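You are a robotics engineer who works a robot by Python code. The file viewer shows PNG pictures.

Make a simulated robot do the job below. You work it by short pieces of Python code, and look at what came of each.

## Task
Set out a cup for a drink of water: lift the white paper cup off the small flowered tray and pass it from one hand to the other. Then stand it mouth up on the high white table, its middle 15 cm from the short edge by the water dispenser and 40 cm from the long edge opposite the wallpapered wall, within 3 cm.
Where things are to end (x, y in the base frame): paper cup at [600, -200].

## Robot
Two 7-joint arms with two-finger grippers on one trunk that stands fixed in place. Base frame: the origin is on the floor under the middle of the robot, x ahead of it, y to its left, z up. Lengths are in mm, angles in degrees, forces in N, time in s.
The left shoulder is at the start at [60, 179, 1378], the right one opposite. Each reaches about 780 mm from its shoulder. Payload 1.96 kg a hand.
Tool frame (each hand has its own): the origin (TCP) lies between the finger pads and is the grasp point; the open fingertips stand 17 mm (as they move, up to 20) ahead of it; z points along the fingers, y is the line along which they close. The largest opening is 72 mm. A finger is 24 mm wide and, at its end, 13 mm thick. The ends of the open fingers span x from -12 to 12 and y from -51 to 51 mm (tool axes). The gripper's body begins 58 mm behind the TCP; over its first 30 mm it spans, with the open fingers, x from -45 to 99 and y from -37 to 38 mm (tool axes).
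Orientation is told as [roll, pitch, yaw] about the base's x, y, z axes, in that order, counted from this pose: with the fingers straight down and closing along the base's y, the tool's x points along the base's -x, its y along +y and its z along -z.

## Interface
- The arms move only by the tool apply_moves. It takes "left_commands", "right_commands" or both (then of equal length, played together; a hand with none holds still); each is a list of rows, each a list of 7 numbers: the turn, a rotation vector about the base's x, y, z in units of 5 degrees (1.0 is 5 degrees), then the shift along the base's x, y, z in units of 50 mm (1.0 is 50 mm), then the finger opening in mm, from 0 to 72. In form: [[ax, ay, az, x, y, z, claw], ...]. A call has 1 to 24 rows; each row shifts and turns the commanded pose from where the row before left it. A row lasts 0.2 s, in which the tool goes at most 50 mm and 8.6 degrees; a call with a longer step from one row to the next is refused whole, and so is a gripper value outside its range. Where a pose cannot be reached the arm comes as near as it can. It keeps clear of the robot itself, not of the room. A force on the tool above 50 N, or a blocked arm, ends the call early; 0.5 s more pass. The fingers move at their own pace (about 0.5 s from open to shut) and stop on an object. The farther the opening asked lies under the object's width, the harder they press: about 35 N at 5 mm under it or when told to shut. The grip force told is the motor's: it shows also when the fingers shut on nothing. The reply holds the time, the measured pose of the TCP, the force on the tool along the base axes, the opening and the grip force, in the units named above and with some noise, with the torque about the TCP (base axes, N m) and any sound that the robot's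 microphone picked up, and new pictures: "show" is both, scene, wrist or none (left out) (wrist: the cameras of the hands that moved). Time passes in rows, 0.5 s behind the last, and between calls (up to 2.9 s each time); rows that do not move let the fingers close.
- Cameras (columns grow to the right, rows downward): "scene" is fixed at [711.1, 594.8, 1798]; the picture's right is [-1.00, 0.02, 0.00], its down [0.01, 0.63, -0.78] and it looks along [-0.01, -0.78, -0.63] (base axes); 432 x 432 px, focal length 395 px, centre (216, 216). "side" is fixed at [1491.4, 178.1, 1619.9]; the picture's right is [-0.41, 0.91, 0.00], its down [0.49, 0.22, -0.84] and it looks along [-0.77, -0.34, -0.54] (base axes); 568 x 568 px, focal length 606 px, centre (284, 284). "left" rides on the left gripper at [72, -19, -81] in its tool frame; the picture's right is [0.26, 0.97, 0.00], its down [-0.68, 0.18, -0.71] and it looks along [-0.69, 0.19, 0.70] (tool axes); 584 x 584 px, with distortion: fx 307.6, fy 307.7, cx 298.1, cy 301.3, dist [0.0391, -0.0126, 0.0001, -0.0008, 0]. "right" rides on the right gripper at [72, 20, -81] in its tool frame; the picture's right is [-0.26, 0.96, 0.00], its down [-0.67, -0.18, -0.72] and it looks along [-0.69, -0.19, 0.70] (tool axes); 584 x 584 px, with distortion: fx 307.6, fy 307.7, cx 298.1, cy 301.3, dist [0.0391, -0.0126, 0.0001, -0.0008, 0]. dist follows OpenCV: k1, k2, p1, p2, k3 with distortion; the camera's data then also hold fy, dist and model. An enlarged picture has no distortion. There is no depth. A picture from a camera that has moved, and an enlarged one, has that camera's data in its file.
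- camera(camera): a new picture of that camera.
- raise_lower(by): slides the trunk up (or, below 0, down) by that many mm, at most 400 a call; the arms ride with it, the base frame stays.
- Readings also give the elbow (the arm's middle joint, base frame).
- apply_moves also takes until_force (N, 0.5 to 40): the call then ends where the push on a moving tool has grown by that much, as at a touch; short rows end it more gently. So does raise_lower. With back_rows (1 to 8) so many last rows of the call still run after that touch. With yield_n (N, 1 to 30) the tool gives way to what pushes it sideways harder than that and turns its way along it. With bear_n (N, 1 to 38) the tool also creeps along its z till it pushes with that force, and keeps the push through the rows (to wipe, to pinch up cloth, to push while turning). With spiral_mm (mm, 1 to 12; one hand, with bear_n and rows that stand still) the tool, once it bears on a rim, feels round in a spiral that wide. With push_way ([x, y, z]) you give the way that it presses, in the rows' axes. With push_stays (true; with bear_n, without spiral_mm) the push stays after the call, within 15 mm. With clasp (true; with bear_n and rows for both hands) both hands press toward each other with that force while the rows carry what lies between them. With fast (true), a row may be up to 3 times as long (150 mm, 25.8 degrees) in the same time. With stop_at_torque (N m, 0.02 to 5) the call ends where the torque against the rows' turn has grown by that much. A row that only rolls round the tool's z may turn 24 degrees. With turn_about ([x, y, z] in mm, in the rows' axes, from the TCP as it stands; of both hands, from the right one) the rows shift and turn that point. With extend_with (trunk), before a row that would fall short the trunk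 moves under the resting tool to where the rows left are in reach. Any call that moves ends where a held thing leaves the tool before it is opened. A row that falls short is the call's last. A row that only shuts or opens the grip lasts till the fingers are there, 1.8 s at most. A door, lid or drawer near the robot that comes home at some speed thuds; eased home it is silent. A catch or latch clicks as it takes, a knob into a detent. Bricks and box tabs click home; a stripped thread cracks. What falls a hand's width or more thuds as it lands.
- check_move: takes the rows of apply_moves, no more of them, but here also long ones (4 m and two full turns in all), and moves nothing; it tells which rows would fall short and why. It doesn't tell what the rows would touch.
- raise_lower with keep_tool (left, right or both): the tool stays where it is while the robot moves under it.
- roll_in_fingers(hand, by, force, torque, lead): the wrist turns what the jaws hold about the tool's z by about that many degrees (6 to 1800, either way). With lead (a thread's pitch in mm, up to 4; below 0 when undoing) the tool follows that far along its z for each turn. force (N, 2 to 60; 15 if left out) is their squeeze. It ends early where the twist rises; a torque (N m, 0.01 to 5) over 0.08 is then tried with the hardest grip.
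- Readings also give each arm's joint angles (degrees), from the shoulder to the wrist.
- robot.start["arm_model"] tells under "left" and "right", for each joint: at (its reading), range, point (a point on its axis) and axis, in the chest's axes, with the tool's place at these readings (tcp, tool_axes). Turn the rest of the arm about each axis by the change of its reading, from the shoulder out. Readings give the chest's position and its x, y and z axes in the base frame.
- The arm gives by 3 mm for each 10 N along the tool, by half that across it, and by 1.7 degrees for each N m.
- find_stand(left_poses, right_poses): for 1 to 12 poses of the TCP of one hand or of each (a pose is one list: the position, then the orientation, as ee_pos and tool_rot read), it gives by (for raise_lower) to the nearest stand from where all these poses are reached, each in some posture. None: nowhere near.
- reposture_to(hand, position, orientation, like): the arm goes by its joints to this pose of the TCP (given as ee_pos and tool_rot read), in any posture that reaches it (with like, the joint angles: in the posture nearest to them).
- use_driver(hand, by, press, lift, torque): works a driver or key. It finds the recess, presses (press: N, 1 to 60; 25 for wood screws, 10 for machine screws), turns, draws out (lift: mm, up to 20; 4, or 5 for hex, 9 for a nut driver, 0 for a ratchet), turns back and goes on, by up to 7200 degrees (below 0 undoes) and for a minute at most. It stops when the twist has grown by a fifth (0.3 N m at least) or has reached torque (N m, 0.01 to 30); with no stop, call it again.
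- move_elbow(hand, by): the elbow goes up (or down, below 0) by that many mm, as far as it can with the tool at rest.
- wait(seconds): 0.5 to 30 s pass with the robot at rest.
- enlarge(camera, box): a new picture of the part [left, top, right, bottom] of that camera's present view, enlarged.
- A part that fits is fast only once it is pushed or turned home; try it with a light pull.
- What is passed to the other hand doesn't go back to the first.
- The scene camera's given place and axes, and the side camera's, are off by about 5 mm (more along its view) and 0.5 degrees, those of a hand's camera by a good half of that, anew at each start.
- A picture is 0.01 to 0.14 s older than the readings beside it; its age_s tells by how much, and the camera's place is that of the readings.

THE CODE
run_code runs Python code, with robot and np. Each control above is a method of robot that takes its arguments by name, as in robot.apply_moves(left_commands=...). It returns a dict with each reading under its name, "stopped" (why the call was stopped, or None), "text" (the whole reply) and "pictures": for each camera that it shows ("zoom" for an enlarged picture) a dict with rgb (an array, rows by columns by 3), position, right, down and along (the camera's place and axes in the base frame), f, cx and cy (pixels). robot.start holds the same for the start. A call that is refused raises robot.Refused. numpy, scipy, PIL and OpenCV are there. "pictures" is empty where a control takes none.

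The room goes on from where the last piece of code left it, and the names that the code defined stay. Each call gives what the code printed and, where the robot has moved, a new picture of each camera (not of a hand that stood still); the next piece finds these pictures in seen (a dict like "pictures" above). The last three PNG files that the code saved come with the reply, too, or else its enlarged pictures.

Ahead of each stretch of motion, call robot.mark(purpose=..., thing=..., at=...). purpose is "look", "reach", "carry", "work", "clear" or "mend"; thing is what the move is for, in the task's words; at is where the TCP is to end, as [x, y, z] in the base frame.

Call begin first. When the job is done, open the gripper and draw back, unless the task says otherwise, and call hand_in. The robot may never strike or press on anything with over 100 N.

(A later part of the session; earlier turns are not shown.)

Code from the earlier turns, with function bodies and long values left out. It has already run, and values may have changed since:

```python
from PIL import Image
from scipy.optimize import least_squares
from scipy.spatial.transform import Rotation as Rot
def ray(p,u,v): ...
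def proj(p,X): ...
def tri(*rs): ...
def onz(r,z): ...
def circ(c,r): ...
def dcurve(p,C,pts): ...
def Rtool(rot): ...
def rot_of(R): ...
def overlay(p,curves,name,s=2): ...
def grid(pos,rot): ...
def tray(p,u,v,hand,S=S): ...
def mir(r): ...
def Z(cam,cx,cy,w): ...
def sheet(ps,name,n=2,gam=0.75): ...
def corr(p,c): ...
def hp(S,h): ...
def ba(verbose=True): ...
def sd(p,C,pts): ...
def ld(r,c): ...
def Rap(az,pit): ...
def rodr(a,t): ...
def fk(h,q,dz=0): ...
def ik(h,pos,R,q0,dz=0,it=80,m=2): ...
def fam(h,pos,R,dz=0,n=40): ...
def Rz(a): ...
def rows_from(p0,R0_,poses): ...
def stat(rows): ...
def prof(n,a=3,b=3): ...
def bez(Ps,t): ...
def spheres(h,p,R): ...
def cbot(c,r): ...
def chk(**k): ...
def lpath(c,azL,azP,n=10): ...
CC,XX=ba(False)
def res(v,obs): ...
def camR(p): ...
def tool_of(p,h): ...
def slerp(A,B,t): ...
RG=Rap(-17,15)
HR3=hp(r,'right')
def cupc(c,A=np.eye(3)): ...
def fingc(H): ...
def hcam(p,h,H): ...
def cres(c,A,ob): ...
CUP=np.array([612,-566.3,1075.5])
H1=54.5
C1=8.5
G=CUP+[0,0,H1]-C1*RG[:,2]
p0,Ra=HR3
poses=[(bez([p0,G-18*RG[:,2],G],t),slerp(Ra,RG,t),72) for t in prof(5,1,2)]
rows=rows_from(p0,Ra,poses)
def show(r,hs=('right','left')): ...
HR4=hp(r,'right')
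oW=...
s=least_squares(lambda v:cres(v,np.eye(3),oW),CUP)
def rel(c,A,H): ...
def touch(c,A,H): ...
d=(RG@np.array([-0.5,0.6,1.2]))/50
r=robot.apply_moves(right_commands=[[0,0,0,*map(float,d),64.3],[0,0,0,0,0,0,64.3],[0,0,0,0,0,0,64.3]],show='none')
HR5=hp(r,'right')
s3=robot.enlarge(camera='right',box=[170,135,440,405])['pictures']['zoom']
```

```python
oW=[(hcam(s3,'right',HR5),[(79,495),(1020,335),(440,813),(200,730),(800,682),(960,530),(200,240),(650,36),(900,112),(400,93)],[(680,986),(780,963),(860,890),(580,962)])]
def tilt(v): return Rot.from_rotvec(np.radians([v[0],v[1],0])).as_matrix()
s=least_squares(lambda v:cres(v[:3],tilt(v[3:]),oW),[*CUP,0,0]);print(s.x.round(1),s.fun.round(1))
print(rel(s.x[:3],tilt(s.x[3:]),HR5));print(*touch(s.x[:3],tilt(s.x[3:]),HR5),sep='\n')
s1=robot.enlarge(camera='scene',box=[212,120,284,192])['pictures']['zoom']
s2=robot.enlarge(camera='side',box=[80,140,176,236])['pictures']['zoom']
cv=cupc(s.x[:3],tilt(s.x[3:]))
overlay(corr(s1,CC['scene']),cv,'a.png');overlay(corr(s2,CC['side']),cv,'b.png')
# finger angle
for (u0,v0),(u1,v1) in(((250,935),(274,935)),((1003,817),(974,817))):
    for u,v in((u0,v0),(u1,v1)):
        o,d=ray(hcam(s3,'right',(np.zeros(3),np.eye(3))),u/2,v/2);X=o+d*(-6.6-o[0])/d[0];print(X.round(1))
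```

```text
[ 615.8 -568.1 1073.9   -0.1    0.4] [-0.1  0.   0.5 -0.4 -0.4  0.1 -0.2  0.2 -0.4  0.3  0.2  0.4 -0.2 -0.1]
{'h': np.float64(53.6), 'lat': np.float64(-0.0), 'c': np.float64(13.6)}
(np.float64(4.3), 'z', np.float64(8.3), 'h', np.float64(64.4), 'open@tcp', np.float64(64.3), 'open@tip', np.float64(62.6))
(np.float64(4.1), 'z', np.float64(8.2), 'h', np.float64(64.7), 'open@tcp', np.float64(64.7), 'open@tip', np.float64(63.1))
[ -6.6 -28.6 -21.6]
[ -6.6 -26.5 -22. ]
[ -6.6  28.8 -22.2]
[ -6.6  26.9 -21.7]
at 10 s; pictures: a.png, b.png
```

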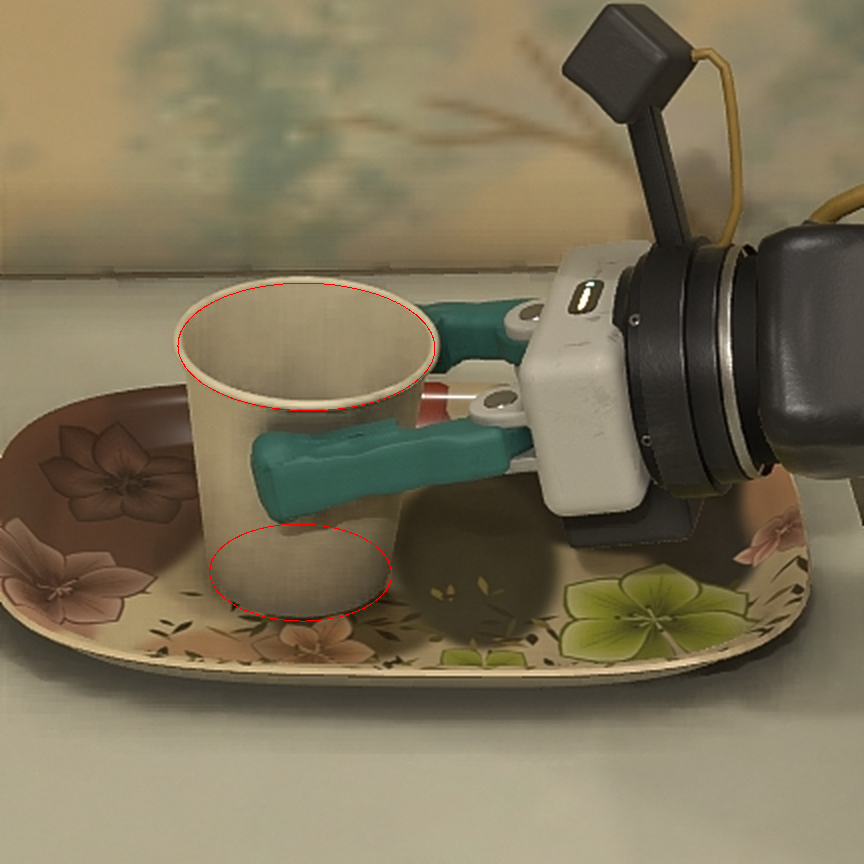

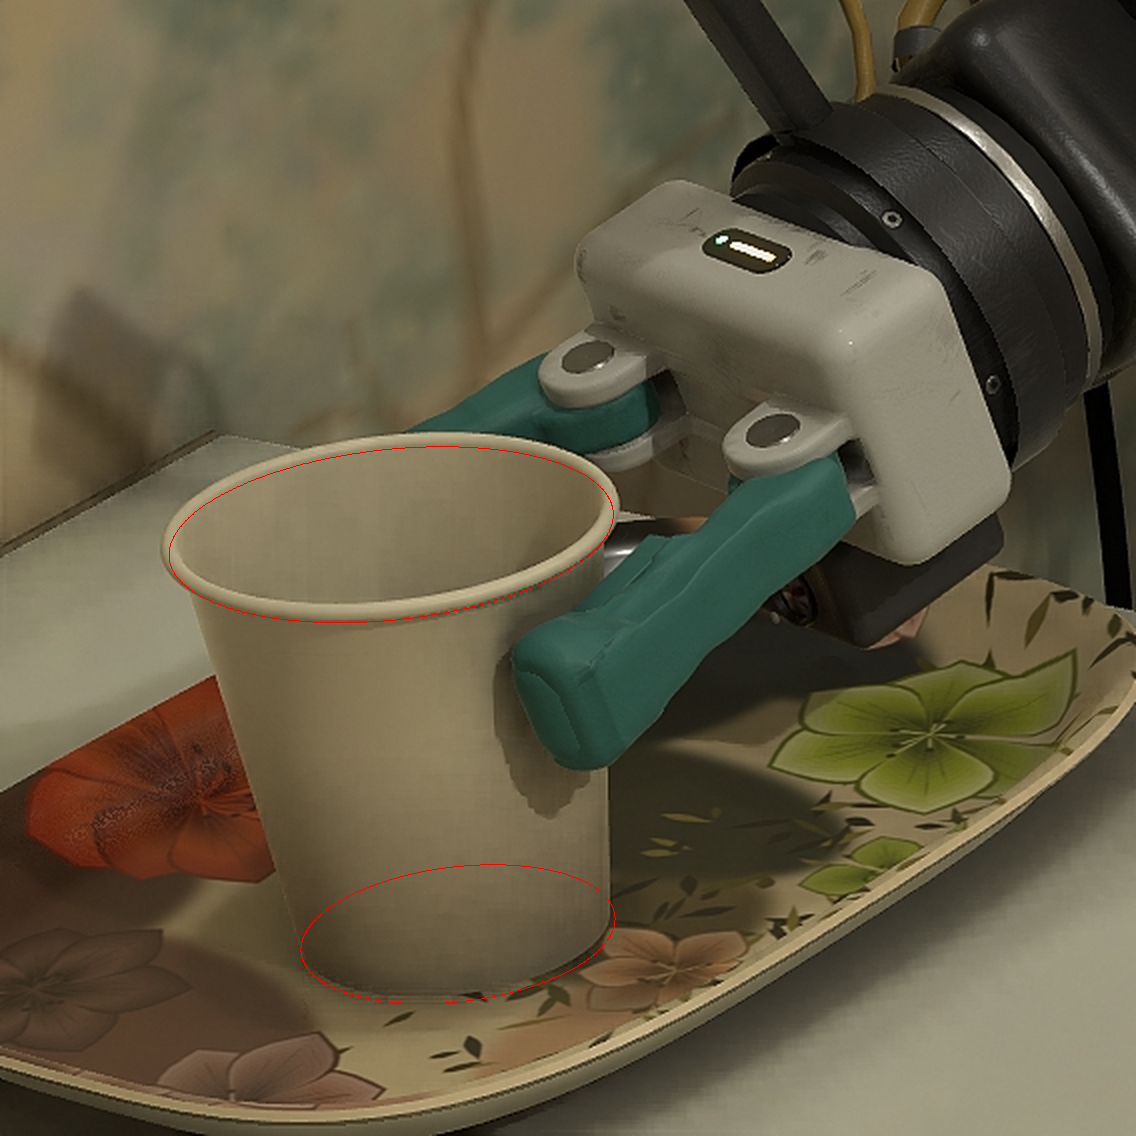

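```python
old=s3
r=robot.wait(seconds=1);show(r,['right'])
s3=robot.enlarge(camera='right',box=[170,135,440,405])['pictures']['zoom']
d=np.clip(128+2*(s3['rgb'].astype(int)-old['rgb']),0,255).astype(np.uint8);Image.fromarray(np.hstack([s3['rgb'],d])).save('a.png')
```

```text
stopped None t 11.2
right_ee_pos: [603.6, -564.5, 1130.7]
right_tool_rot: [-0.2, 75.1, 162.9]
right_contact_force: [1.1, -0.2, 0.3]
right_mean force: [0.02, -0.05, 0.28]
right_moment: [0.04, -0.01, 0.02]
right_grip_width: 63.9
right_gripper_force: 0.5
right_joint angles: [20.3, 84.9, -37.7, 63.5, -19.0, -51.2, -132.2]
right_elbow: [306.0, -289.7, 1376.1]
at 11 s; pictures: scene, side, a.png
```

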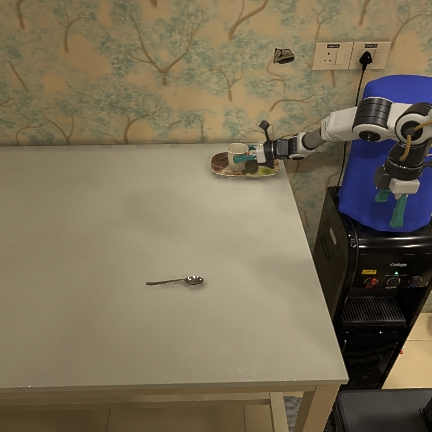

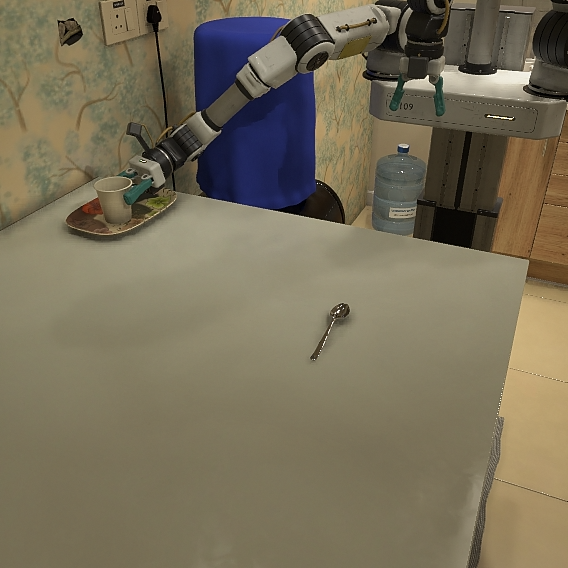

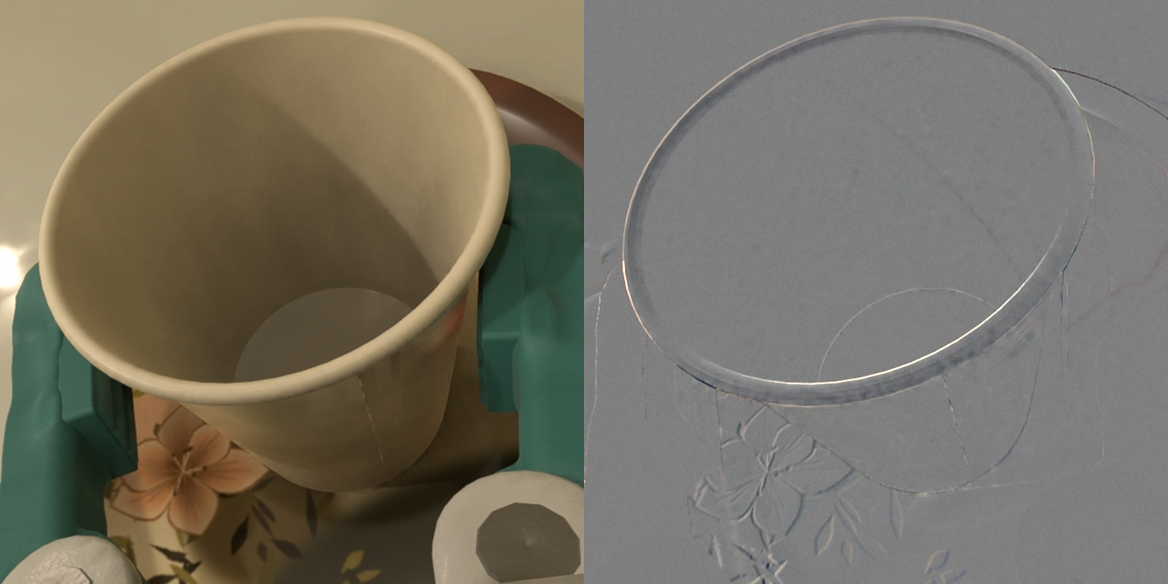

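```python
old=s3
r=robot.apply_moves(right_commands=[[0,0,0,0,0,0,61.3]]*4,show='none');show(r,['right'])
s3=robot.enlarge(camera='right',box=[170,135,440,405])['pictures']['zoom']
HR6=hp(r,'right');overlay(hcam(s3,'right',HR5),cv,'c.png')
```

```text
stopped None t 12.5
right_ee_pos: [603.5, -563.9, 1131.2]
right_tool_rot: [-0.6, 75.0, 162.6]
right_contact_force: [-0.4, -1.1, 0.1]
right_mean force: [-0.03, 0.1, 0.36]
right_moment: [-0.02, 0.01, 0.02]
right_grip_width: 59.7
right_gripper_force: 1.0
right_joint angles: [20.2, 84.7, -37.7, 63.8, -19.1, -51.2, -132.1]
right_elbow: [306.7, -292.0, 1373.5]
right joints allow a turn about the tool's z of: [360.0, -80.0]
at 13 s; pictures: scene, right, side, c.png
```

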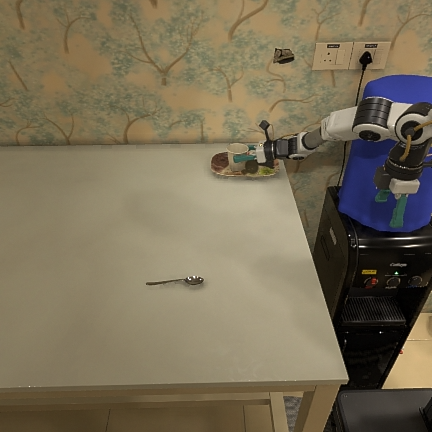

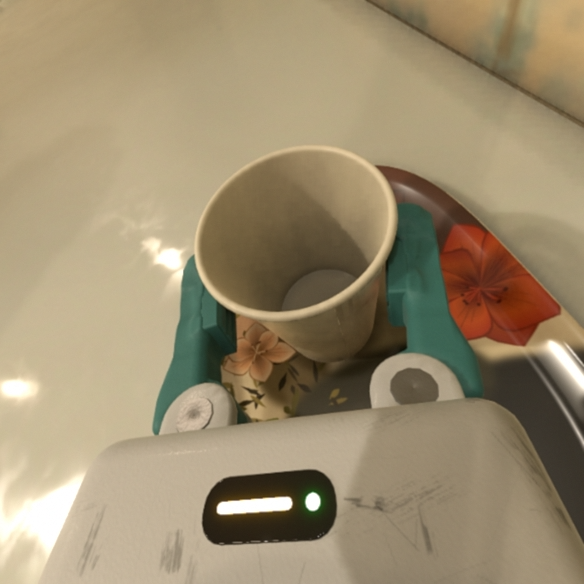

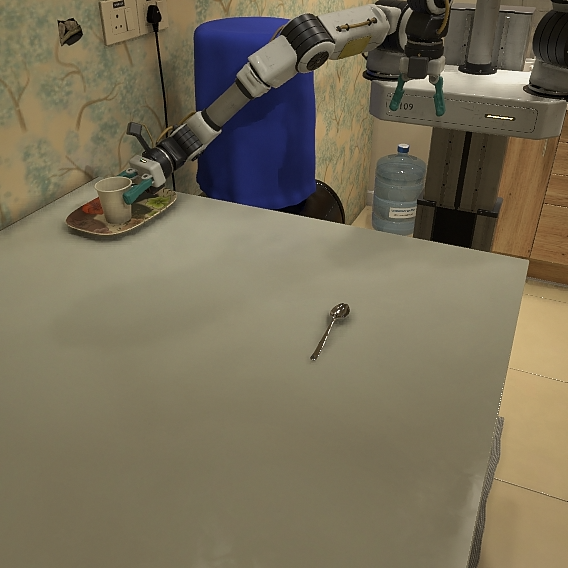

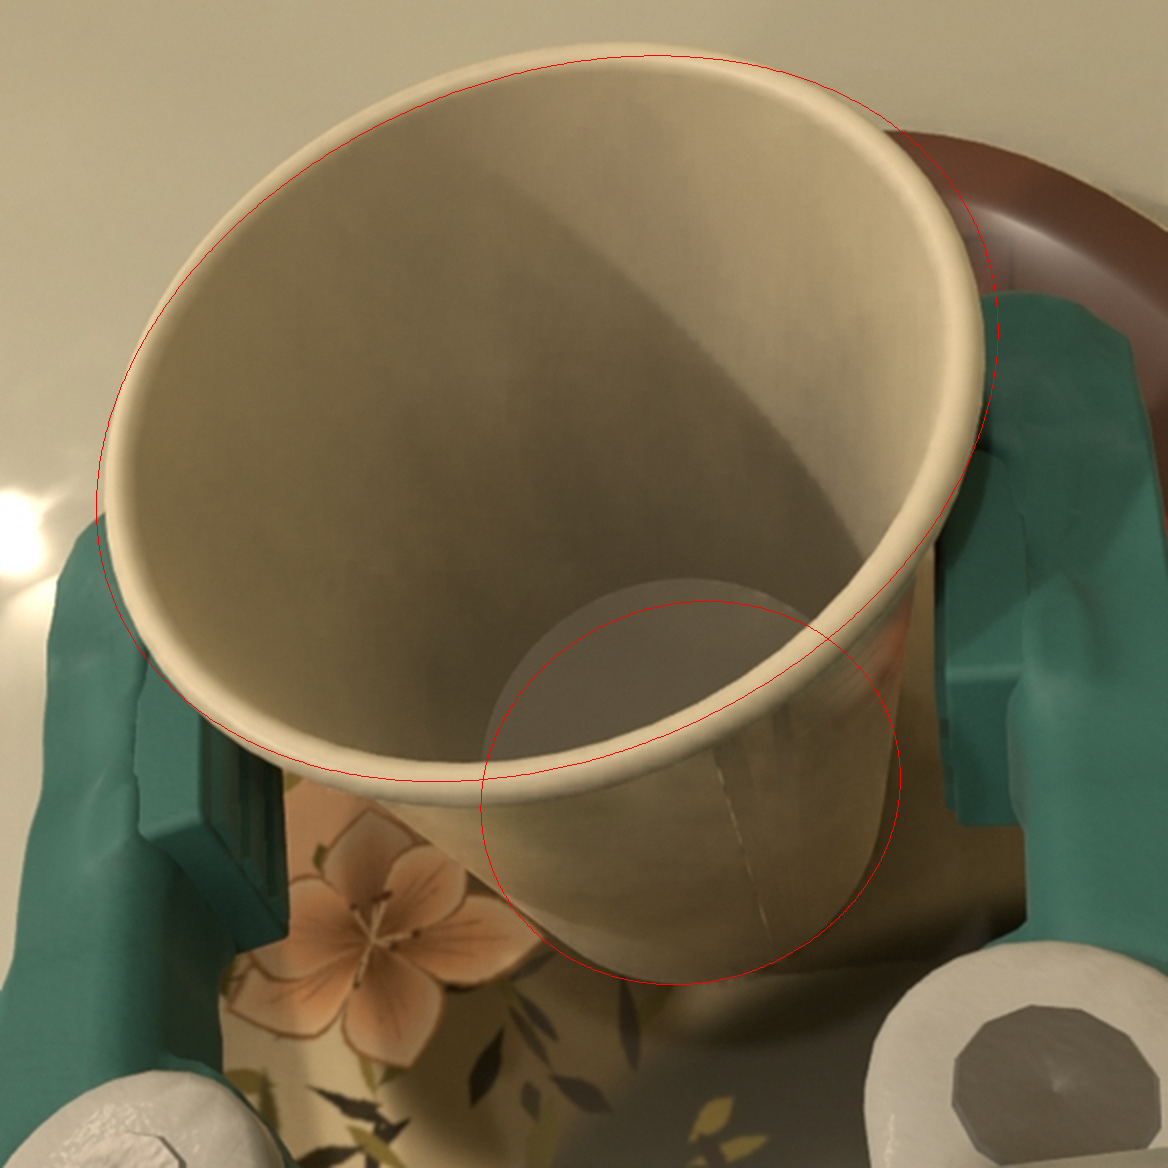

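```python
p0,Ra=HR6
LP=p0+[-4,3,40]
poses=[(bez([p0,p0+[0,0,25],LP],t),Ra,61.3) for t in prof(5,2,2)]
robot.mark(purpose='carry',thing='white paper cup',at=[500.,-200.,1208.])
r=robot.apply_moves(right_commands=rows_from(p0,Ra,poses),show='none');show(r,['right'])
old=s3;HR7=hp(r,'right')
s3=robot.enlarge(camera='right',box=[170,135,440,405])['pictures']['zoom']
s1=robot.enlarge(camera='scene',box=[212,110,284,182])['pictures']['zoom']
s2=robot.enlarge(camera='side',box=[78,125,174,221])['pictures']['zoom']
Image.fromarray(np.hstack([old['rgb'],s3['rgb']])).save('c.png');overlay(s1,[],'a.png');overlay(s2,[],'b.png')
```

```text
stopped None t 14.0
right_ee_pos: [599.4, -561.0, 1171.7]
right_tool_rot: [-0.6, 75.0, 162.6]
right_contact_force: [-0.1, -0.3, -0.3]
right_moment: [-0.04, 0.0, -0.02]
right_grip_width: 59.7
right_gripper_force: 1.5
right_joint angles: [17.4, 77.7, -39.5, 71.7, -22.0, -52.6, -129.9]
right_elbow: [310.1, -280.5, 1408.4]
right joints allow a turn about the tool's z of: [360.0, -80.0]
at 14 s; pictures: scene, right, side, c.png, a.png, b.png
```

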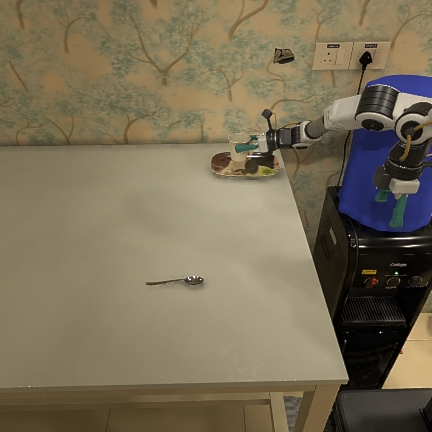

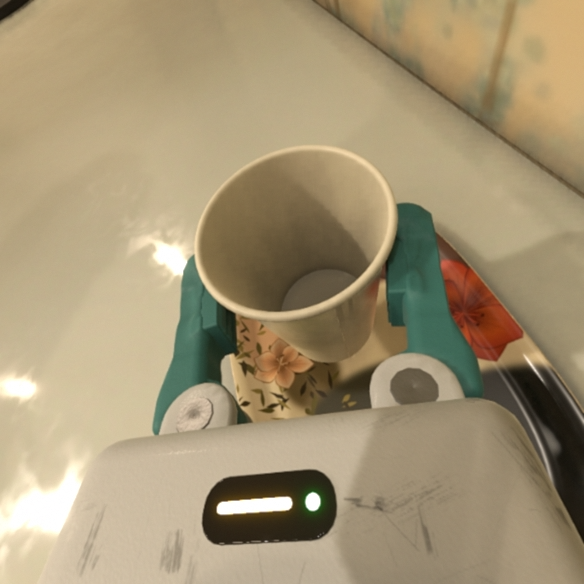

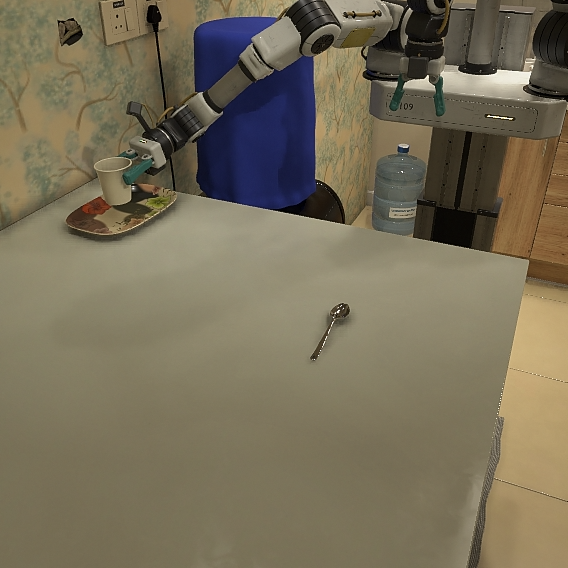

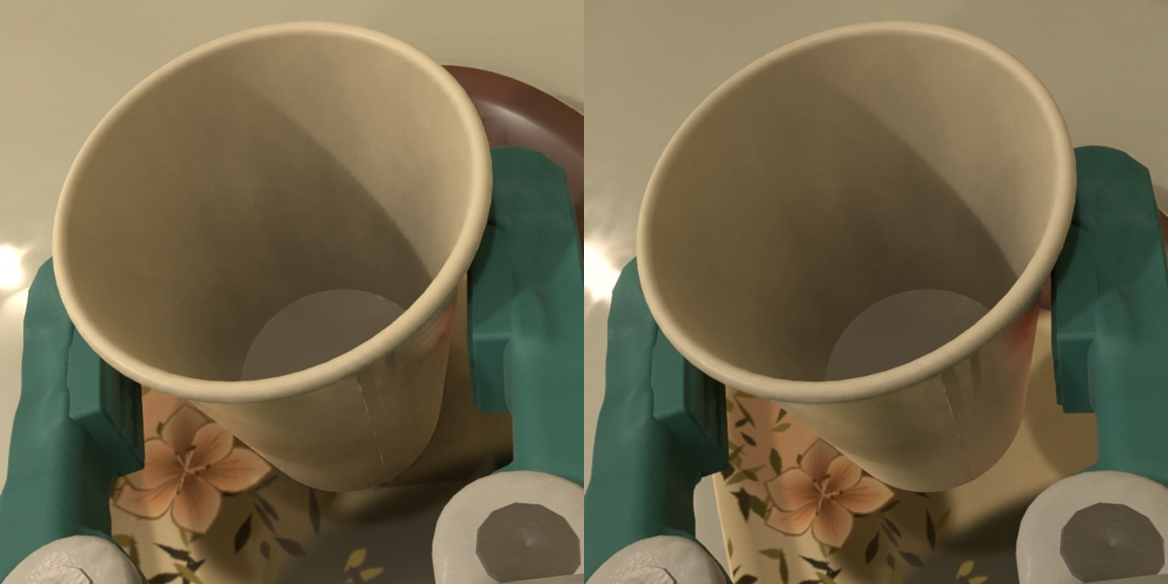

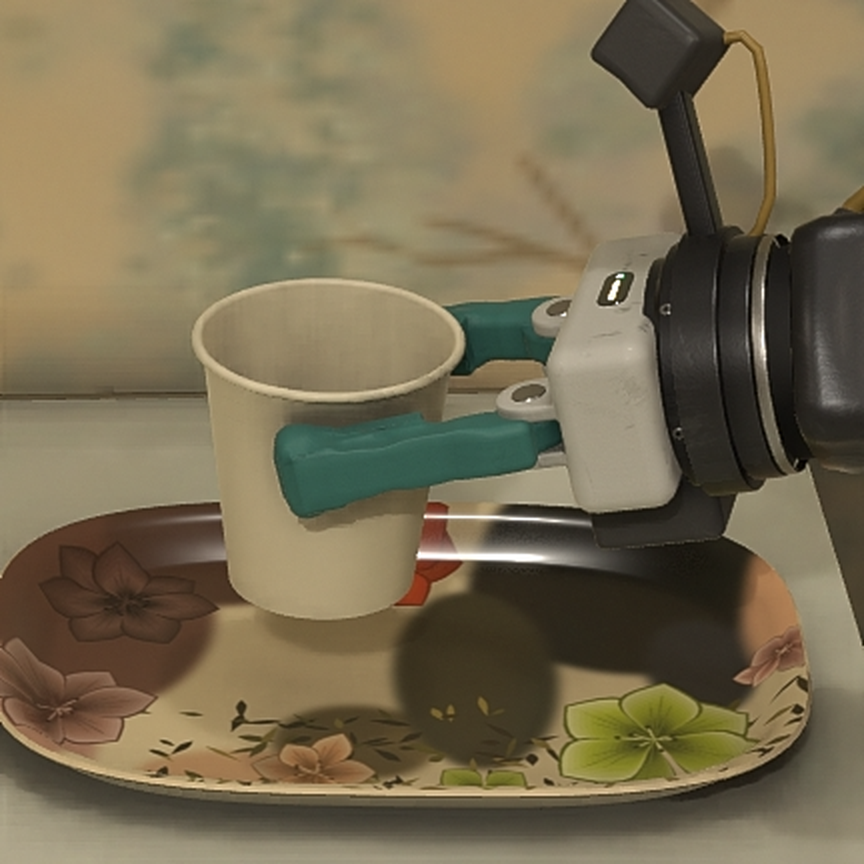

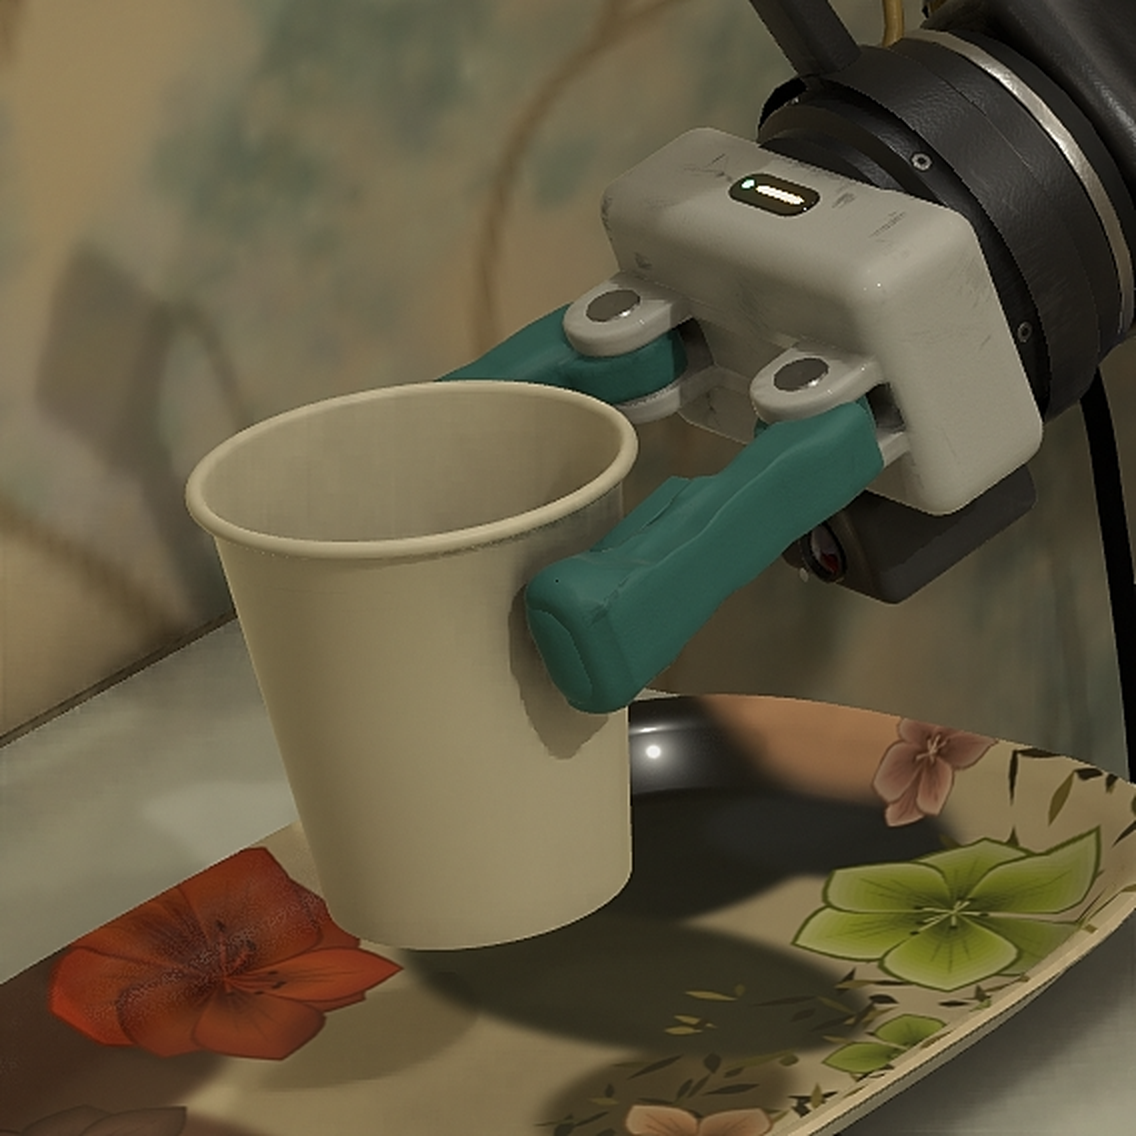

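```python
cupT=HR5[1].T@(np.array([616.2,-567.5,1075.8])-HR5[0]);print(cupT)
HO=np.array([500,-190,1150.]);RH=Rap(88,15);PH=HO-RH@cupT
H2=21;C2=6;PL=27;RL=Rap(-92,PL);GL=HO+[0,0,H2]-C2*RL[:,2];PREL=GL-52*Rap(-92,12)[:,2]
HLn=hp(r,'left');n=19
pr=[];pl=[];qr=np.array(r['right_joint angles']);ql=np.array(r['left_joint angles'])
for t in prof(n,4,4):
    Q=slerp(HR7[1],RH,t);a=HR7[0]-130*HR7[1][:,2];b=PH-130*RH[:,2];p=a+(b-a)*t+130*Q[:,2];p[2]=HR7[0][2]+(PH[2]-HR7[0][2])*(1-(1-t)**2);pr.append((p,Q,61.3))
    Q2=Rap(-92,90-(90-PL)*t)@Rz(88*(1-t));a=HLn[0]-120*HLn[1][:,2];b=PREL-120*RL[:,2];p2=a+(b-a)*t+120*Q2[:,2];pl.append((p2,Q2,72))
    qr,e=ik('right',p,Q,qr);ql,e2=ik('left',p2,Q2,ql);c=p+Q@cupT
    print(p.round(),p2.round(),qr.round(),ql.round(),round(e+e2,3),'gap',round(min(np.linalg.norm((s_[0]-c)[:2])-s_[1]-37 for s_ in spheres('left',p2,Q2))),'bot',round(min(cbot(*s_) for s_ in spheres('right',p,Q))))
rr_=rows_from(*HR7,pr);rl_=rows_from(*HLn,pl);print(stat(rr_),stat(rl_))
print(chk(right_commands=rr_+[[0,0,0,0,0,0,61.3]],left_commands=rows_from(*HLn,pl+[(GL,RL,72)])))
```

```text
[-49.95499804  -0.43778705  26.6329967 ]
[ 600. -555. 1173.] [ 339.  -55. 1289.] [  18.   78.  -40.   71.  -24.  -53. -129.] [-37.  12.   3. 114.   0.  53.  41.] 0.002 gap 480 bot 121
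[ 602. -544. 1174.] [ 344.  -58. 1284.] [  17.   78.  -40.   71.  -25.  -55. -129.] [-36.  13.   3. 114.   2.  51.  42.] 0.001 gap 469 bot 121
[ 605. -527. 1177.] [ 350.  -62. 1278.] [  16.   77.  -40.   73.  -28.  -59. -128.] [-35.  14.   3. 114.   5.  49.  42.] 0.0 gap 447 bot 121
[ 607. -505. 1180.] [ 359.  -67. 1270.] [  15.   76.  -40.   74.  -32.  -63. -128.] [-34.  16.   2. 113.   9.  46.  42.] 0.0 gap 417 bot 121
[ 608. -476. 1184.] [ 370.  -74. 1260.] [  14.   75.  -41.   76.  -36.  -69. -128.] [-32.  19.   3. 113.  14.  43.  42.] 0.0 gap 379 bot 123
[ 607. -448. 1187.] [ 381.  -81. 1250.] [  13.   75.  -41.   77.  -39.  -74. -128.] [-29.  21.   4. 112.  20.  40.  41.] 0.0 gap 341 bot 126
[ 604. -420. 1190.] [ 392.  -88. 1242.] [  11.   74.  -42.   78.  -43.  -79. -129.] [-27.  24.   5. 110.  27.  38.  40.] 0.0 gap 303 bot 129
[ 599. -393. 1193.] [ 403.  -94. 1234.] [  10.   74.  -42.   79.  -47.  -84. -130.] [-24.  27.   6. 109.  33.  37.  39.] 0.0 gap 265 bot 134
[ 593. -366. 1196.] [ 414. -100. 1226.] [   8.   73.  -43.   79.  -50.  -88. -131.] [-21.  30.   8. 107.  39.  36.  38.] 0.0 gap 228 bot 139
[ 585. -341. 1198.] [ 425. -106. 1219.] [   7.   73.  -43.   80.  -54.  -93. -132.] [-18.  33.  10. 105.  45.  36.  37.] 0.0 gap 191 bot 145
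[ 576. -316. 1200.] [ 436. -111. 1213.] [   5.   73.  -44.   80.  -57.  -97. -134.] [-15.  37.  12. 103.  50.  37.  36.] 0.0 gap 154 bot 152
[ 566. -293. 1201.] [ 447. -116. 1207.] [   4.   73.  -45.   80.  -61. -102. -136.] [-12.  40.  14. 100.  55.  38.  36.] 0.0 gap 119 bot 160
[ 554. -272. 1203.] [ 458. -121. 1202.] [   2.   74.  -45.   80.  -64. -106. -138.] [-10.  44.  15.  98.  59.  39.  37.] 0.0 gap 86 bot 169
[ 541. -252. 1204.] [ 469. -125. 1197.] [   0.   74.  -46.   80.  -68. -110. -140.] [-8. 48. 16. 95. 63. 41. 38.] 0.0 gap 55 bot 178
[ 528. -234. 1205.] [ 480. -128. 1192.] [  -2.   74.  -46.   79.  -72. -113. -143.] [-7. 52. 17. 91. 65. 44. 41.] 0.0 gap 30 bot 188
[ 517. -220. 1205.] [ 489. -131. 1189.] [  -0.   72.  -42.   79.  -79. -113. -146.] [-6. 55. 18. 88. 67. 46. 43.] 0.0 gap 17 bot 197
[ 508. -211. 1205.] [ 495. -132. 1187.] [   0.   71.  -40.   79.  -84. -113. -147.] [-5. 57. 18. 86. 68. 48. 45.] 0.0 gap 14 bot 203
[ 503. -206. 1205.] [ 500. -133. 1185.] [   0.   70.  -38.   79.  -88. -113. -149.] [-5. 59. 18. 84. 69. 49. 47.] 0.001 gap 15 bot 208
[ 500. -203. 1205.] [ 502. -134. 1185.] [   1.   70.  -37.   78.  -89. -113. -149.] [-5. 60. 18. 83. 69. 50. 47.] 0.0 gap 16 bot 210
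(array([1.4, 2.8, 4.2, 5.6, 7. , 7. , 7. , 7. , 7. , 7. , 7. , 7. , 7. , 7. , 7. , 5.6, 4.2, 2.8, 1.4]), array([ 6., 11., 17., 23., 29., 28., 28., 28., 27., 27., 26., 25., 25., 24., 23., 17., 12.,  8.,  4.])) (array([1.4, 2.9, 4.3, 5.8, 7.2, 7.2, 7.2, 7.2, 7.2, 7.2, 7.2, 7.2, 7.2, 7.2, 7.2, 5.8, 4.3, 2.9, 1.4]), array([ 4.,  7., 10., 13., 16., 16., 15., 15., 15., 14., 14., 13., 13., 13., 12., 10.,  7.,  5.,  2.]))
every row is in reach
at 14 s; pictures: scene, side
```

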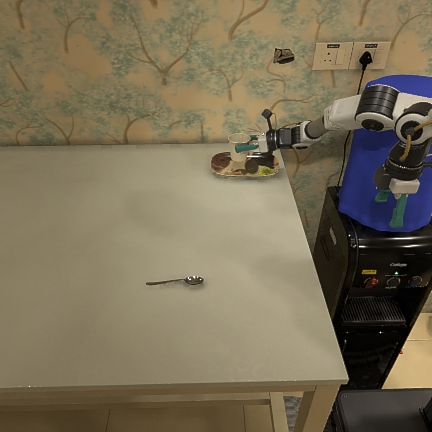

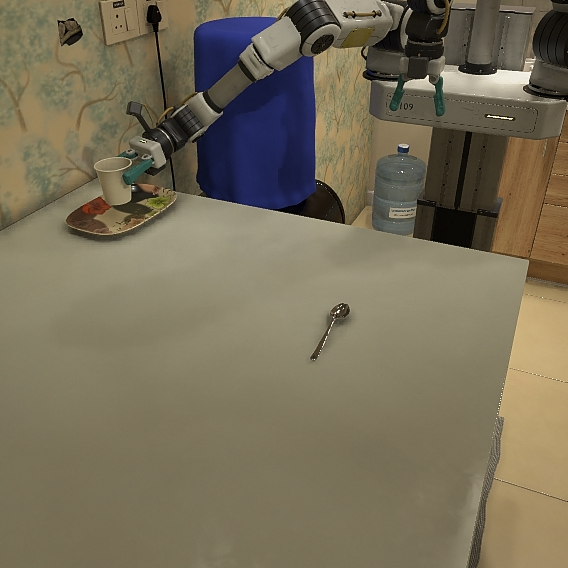

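```python
HO=np.array([500,-188,1150.]);RH=Rap(83,15);PH=HO-RH@cupT
RL=Rap(-91,PL);GL=HO+[0,0,H2]-C2*RL[:,2];PREL=GL-54*Rap(-91,12)[:,2]
n=18;pr=[];pl=[];gaps=[]
for t in prof(n,4,4):
    Q=slerp(HR7[1],RH,t);a=HR7[0]-110*HR7[1][:,2];b=PH-110*RH[:,2];p=a+(b-a)*t+110*Q[:,2];p[2]=HR7[0][2]+(PH[2]-HR7[0][2])*(1-(1-t)**2);pr.append((p,Q,61.3))
    Q2=Rap(-91,90-(90-PL)*t)@Rz(89*(1-t));a=HLn[0]-120*HLn[1][:,2];b=PREL-120*RL[:,2];p2=a+(b-a)*t+120*Q2[:,2];pl.append((p2,Q2,72))
    c=p+Q@cupT;gaps.append(min(np.linalg.norm((s_[0]-c)[:2])-s_[1]-37 for s_ in spheres('left',p2,Q2)))
rr_=rows_from(*HR7,pr);rl_=rows_from(*HLn,pl)
t=chk(right_commands=rows_from(*HR7,pr+[pr[-1],(PH-50*RH[:,2],RH,72)]),left_commands=rows_from(*HLn,pl+[(GL,RL,72),(GL,RL,55)]));print(t,min(gaps))
if t.startswith('every') and min(gaps)>12:
    robot.mark(purpose='carry',thing='white paper cup',at=[float(v) for v in PH.round()])
    r=robot.apply_moves(right_commands=rr_,left_commands=rl_,show='none');show(r);print(PH,PREL)
```

```text
every row is in reach 16.7584941747091
stopped None t 18.7
left_ee_pos: [500.8, -129.2, 1184.1]
left_tool_rot: [-0.3, 62.8, 88.8]
left_contact_force: [0.3, 0.4, -0.6]
left_moment: [0.02, 0.03, -0.01]
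left_grip_width: 72.1
left_gripper_force: 0.1
left_joint angles: [1.4, 60.0, 25.9, 86.3, 64.3, 44.7, 47.5]
left_elbow: [308.7, 167.5, 1484.6]
right_ee_pos: [498.7, -201.6, 1204.5]
right_tool_rot: [-0.5, 75.5, -97.5]
right_contact_force: [-0.2, 0.2, 0.2]
right_moment: [-0.02, -0.01, 0.01]
right_grip_width: 59.7
right_gripper_force: 1.4
right_joint angles: [7.0, 62.8, -26.0, 85.2, -95.6, -103.5, -150.2]
right_elbow: [308.2, -222.4, 1473.3]
left joints allow a turn about the tool's z of: [290.0, -120.0]
right joints allow a turn about the tool's z of: [320.0, -20.0]
[ 498.87506003 -200.75416638 1205.14594953] [ 501.01513684 -129.84284938 1184.9511743 ]
at 19 s; pictures: scene, right, left, side
```

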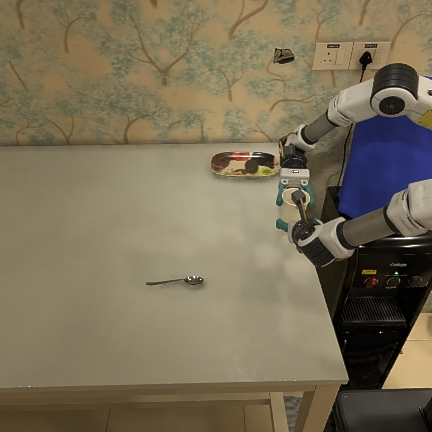

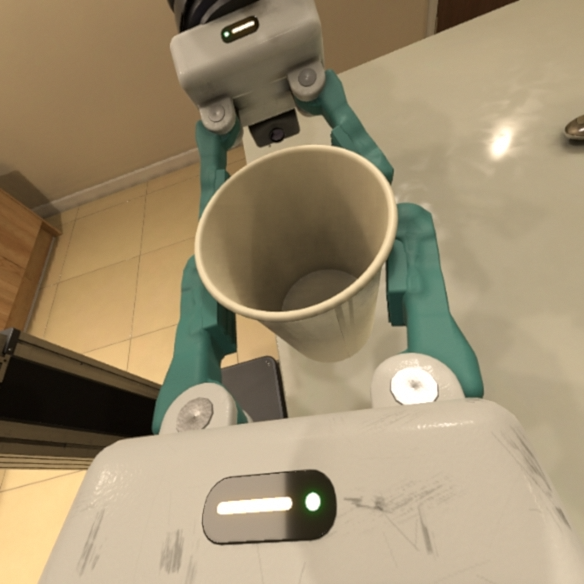

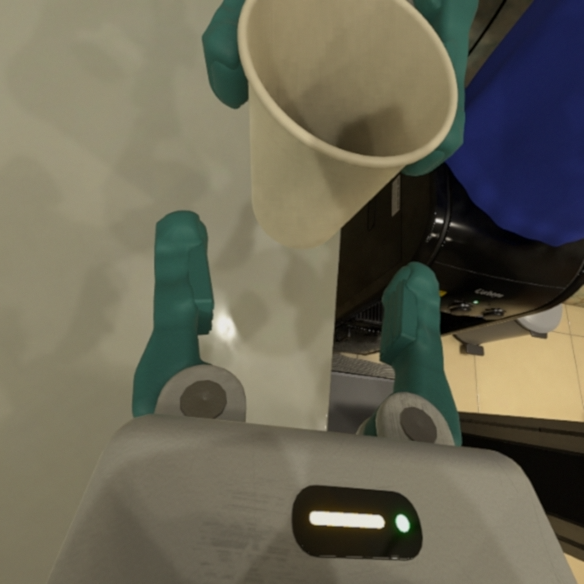

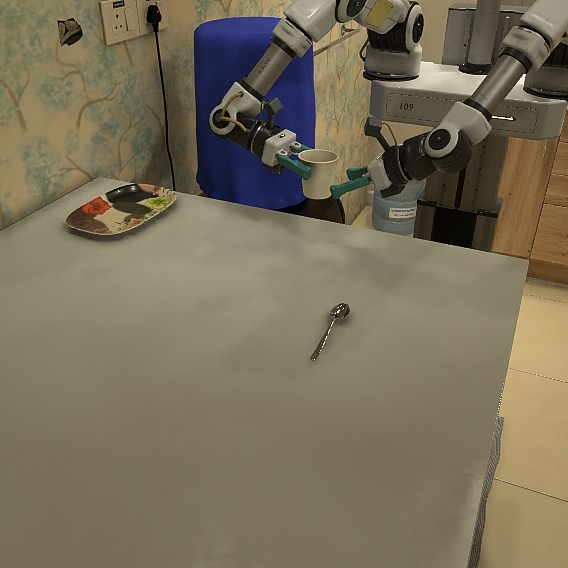

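```python
HR8=hp(r,'right');HL8=hp(r,'left');c8=HR8[0]+HR8[1]@cupT;A8=HR8[1]@HR5[1].T;print(c8,A8[:,2])
s2=robot.enlarge(camera='side',box=[280,125,380,225])['pictures']['zoom']
s4=robot.enlarge(camera='left',box=[195,0,475,280])['pictures']['zoom']
overlay(corr(s2,CC['side']),cupc(c8,A8)+fingc(HL8),'b.png');overlay(hcam(s4,'left',HL8),cupc(c8,A8)+fingc(HL8),'c.png')
```

```text
[ 499.76792689 -188.35380961 1149.46902715] [-0.00024136 -0.00524899  0.99998619]
at 19 s; pictures: b.png, c.png
```

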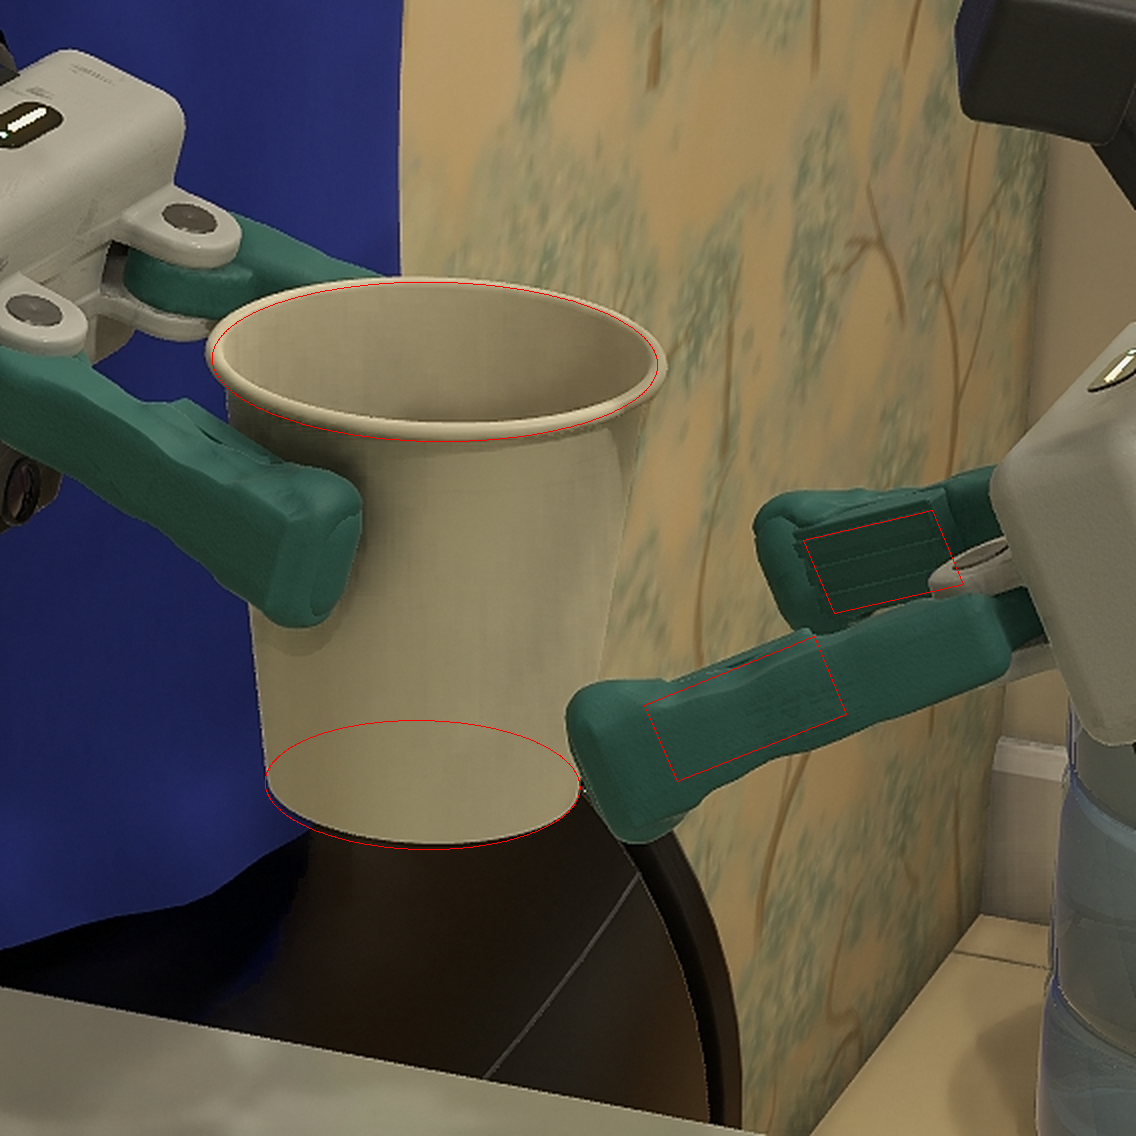

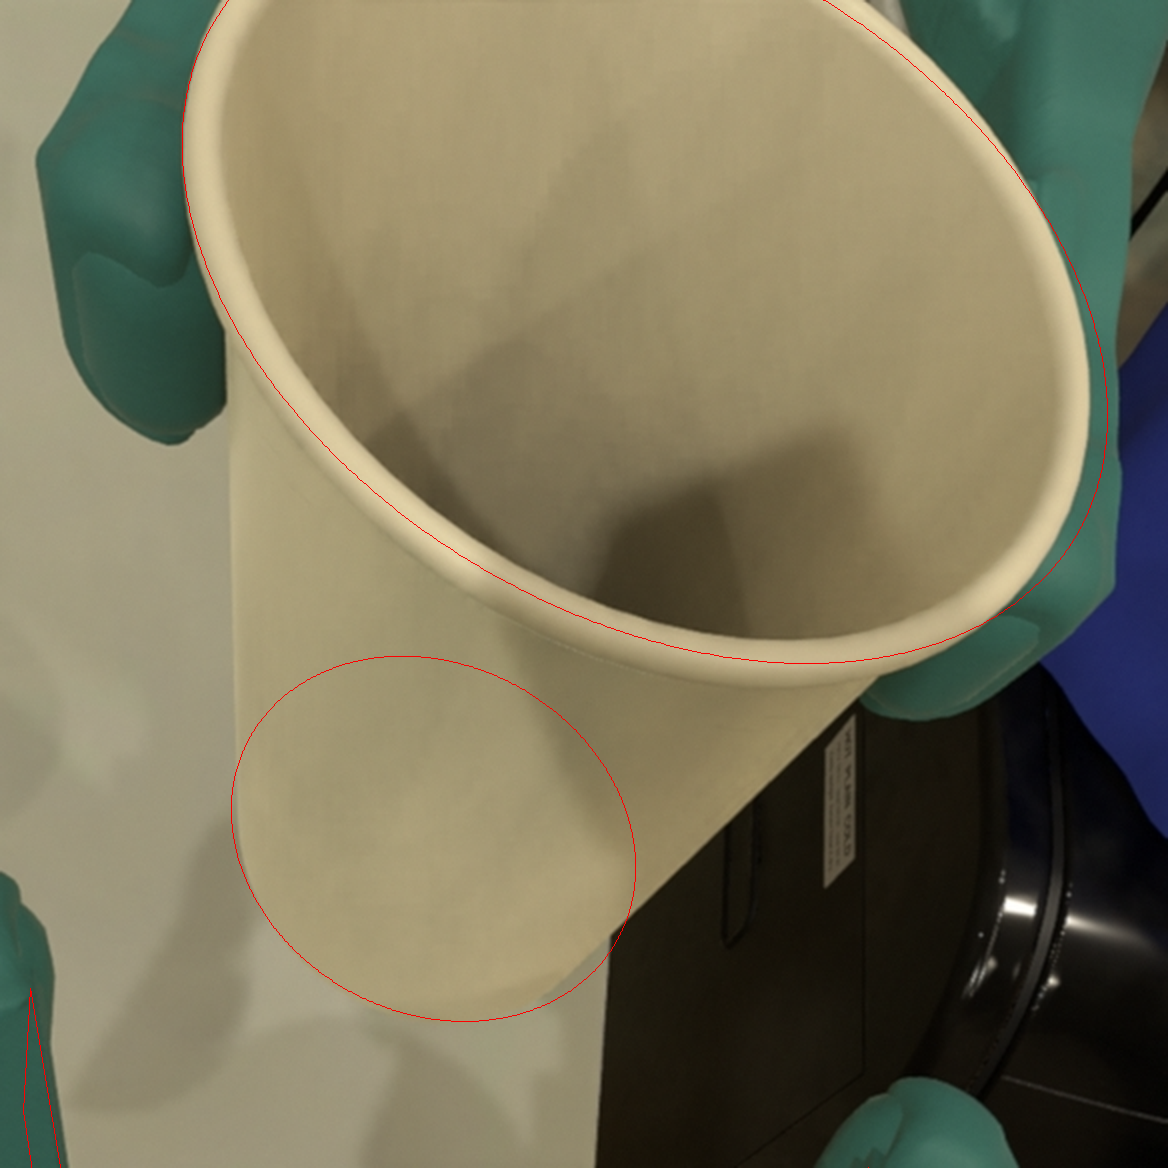

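```python
H2=20.5;C2=7
c8=c8+[0.2,0,0.3]
GL=c8+[0,0,H2]-C2*RL[:,2]
p0,Ra=HL8
poses=[(bez([p0,GL+[0.5,25,1],GL],t),slerp(Ra,RL,t),72) for t in prof(6,2,3)]
rows=rows_from(p0,Ra,poses);t=chk(left_commands=rows);print(stat(rows),t)
if t.startswith('every'):
    robot.mark(purpose='reach',thing='white paper cup',at=[float(v) for v in GL.round()])
    r=robot.apply_moves(left_commands=rows,show='none');show(r);print(GL)
    HR9=hp(r,'right');HL9=hp(r,'left');c9=HR9[0]+HR9[1]@cupT;A9=HR9[1]@HR5[1].T
    print(rel(c9,A9,HL9));print(*touch(c9,A9,HL9),sep='\n')
    s2=robot.enlarge(camera='side',box=[275,125,375,225])['pictures']['zoom']
    overlay(corr(s2,CC['side']),cupc(c9,A9),'b.png')
```

```text
(array([0. , 0. , 0.1, 0.1, 0. , 0. ]), array([ 6., 11., 16., 11.,  7.,  4.])) every row is in reach
stopped None t 20.4
left_ee_pos: [500.5, -180.1, 1172.4]
left_tool_rot: [0.1, 63.2, 89.0]
left_contact_force: [-0.8, -0.3, 0.0]
left_moment: [0.01, 0.01, -0.03]
left_grip_width: 72.1
left_gripper_force: 0.1
left_joint angles: [-4.9, 65.1, 27.0, 79.2, 64.7, 41.3, 50.1]
left_elbow: [317.1, 141.7, 1463.9]
right_ee_pos: [498.6, -201.8, 1204.5]
right_tool_rot: [-0.4, 75.5, -97.5]
right_contact_force: [0.2, -0.4, -0.4]
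right_moment: [0.0, 0.0, 0.0]
right_grip_width: 59.7
right_gripper_force: 1.3
right_joint angles: [7.0, 62.7, -26.0, 85.2, -95.6, -103.5, -150.2]
right_elbow: [308.2, -222.4, 1473.3]
left joints allow a turn about the tool's z of: [290.0, -120.0]
[ 500.07677834 -182.11771388 1173.44696065]
{'h': np.float64(18.6), 'lat': np.float64(0.6), 'c': np.float64(9.6)}
(np.float64(6.4), 'z', np.float64(-2.6), 'h', np.float64(30.0), 'open@tcp', np.float64(60.5), 'open@tip', np.float64(58.0))
(np.float64(7.9), 'z', np.float64(-1.6), 'h', np.float64(29.5), 'open@tcp', np.float64(57.8), 'open@tip', np.float64(54.8))
at 20 s; pictures: scene, left, side, b.png
```

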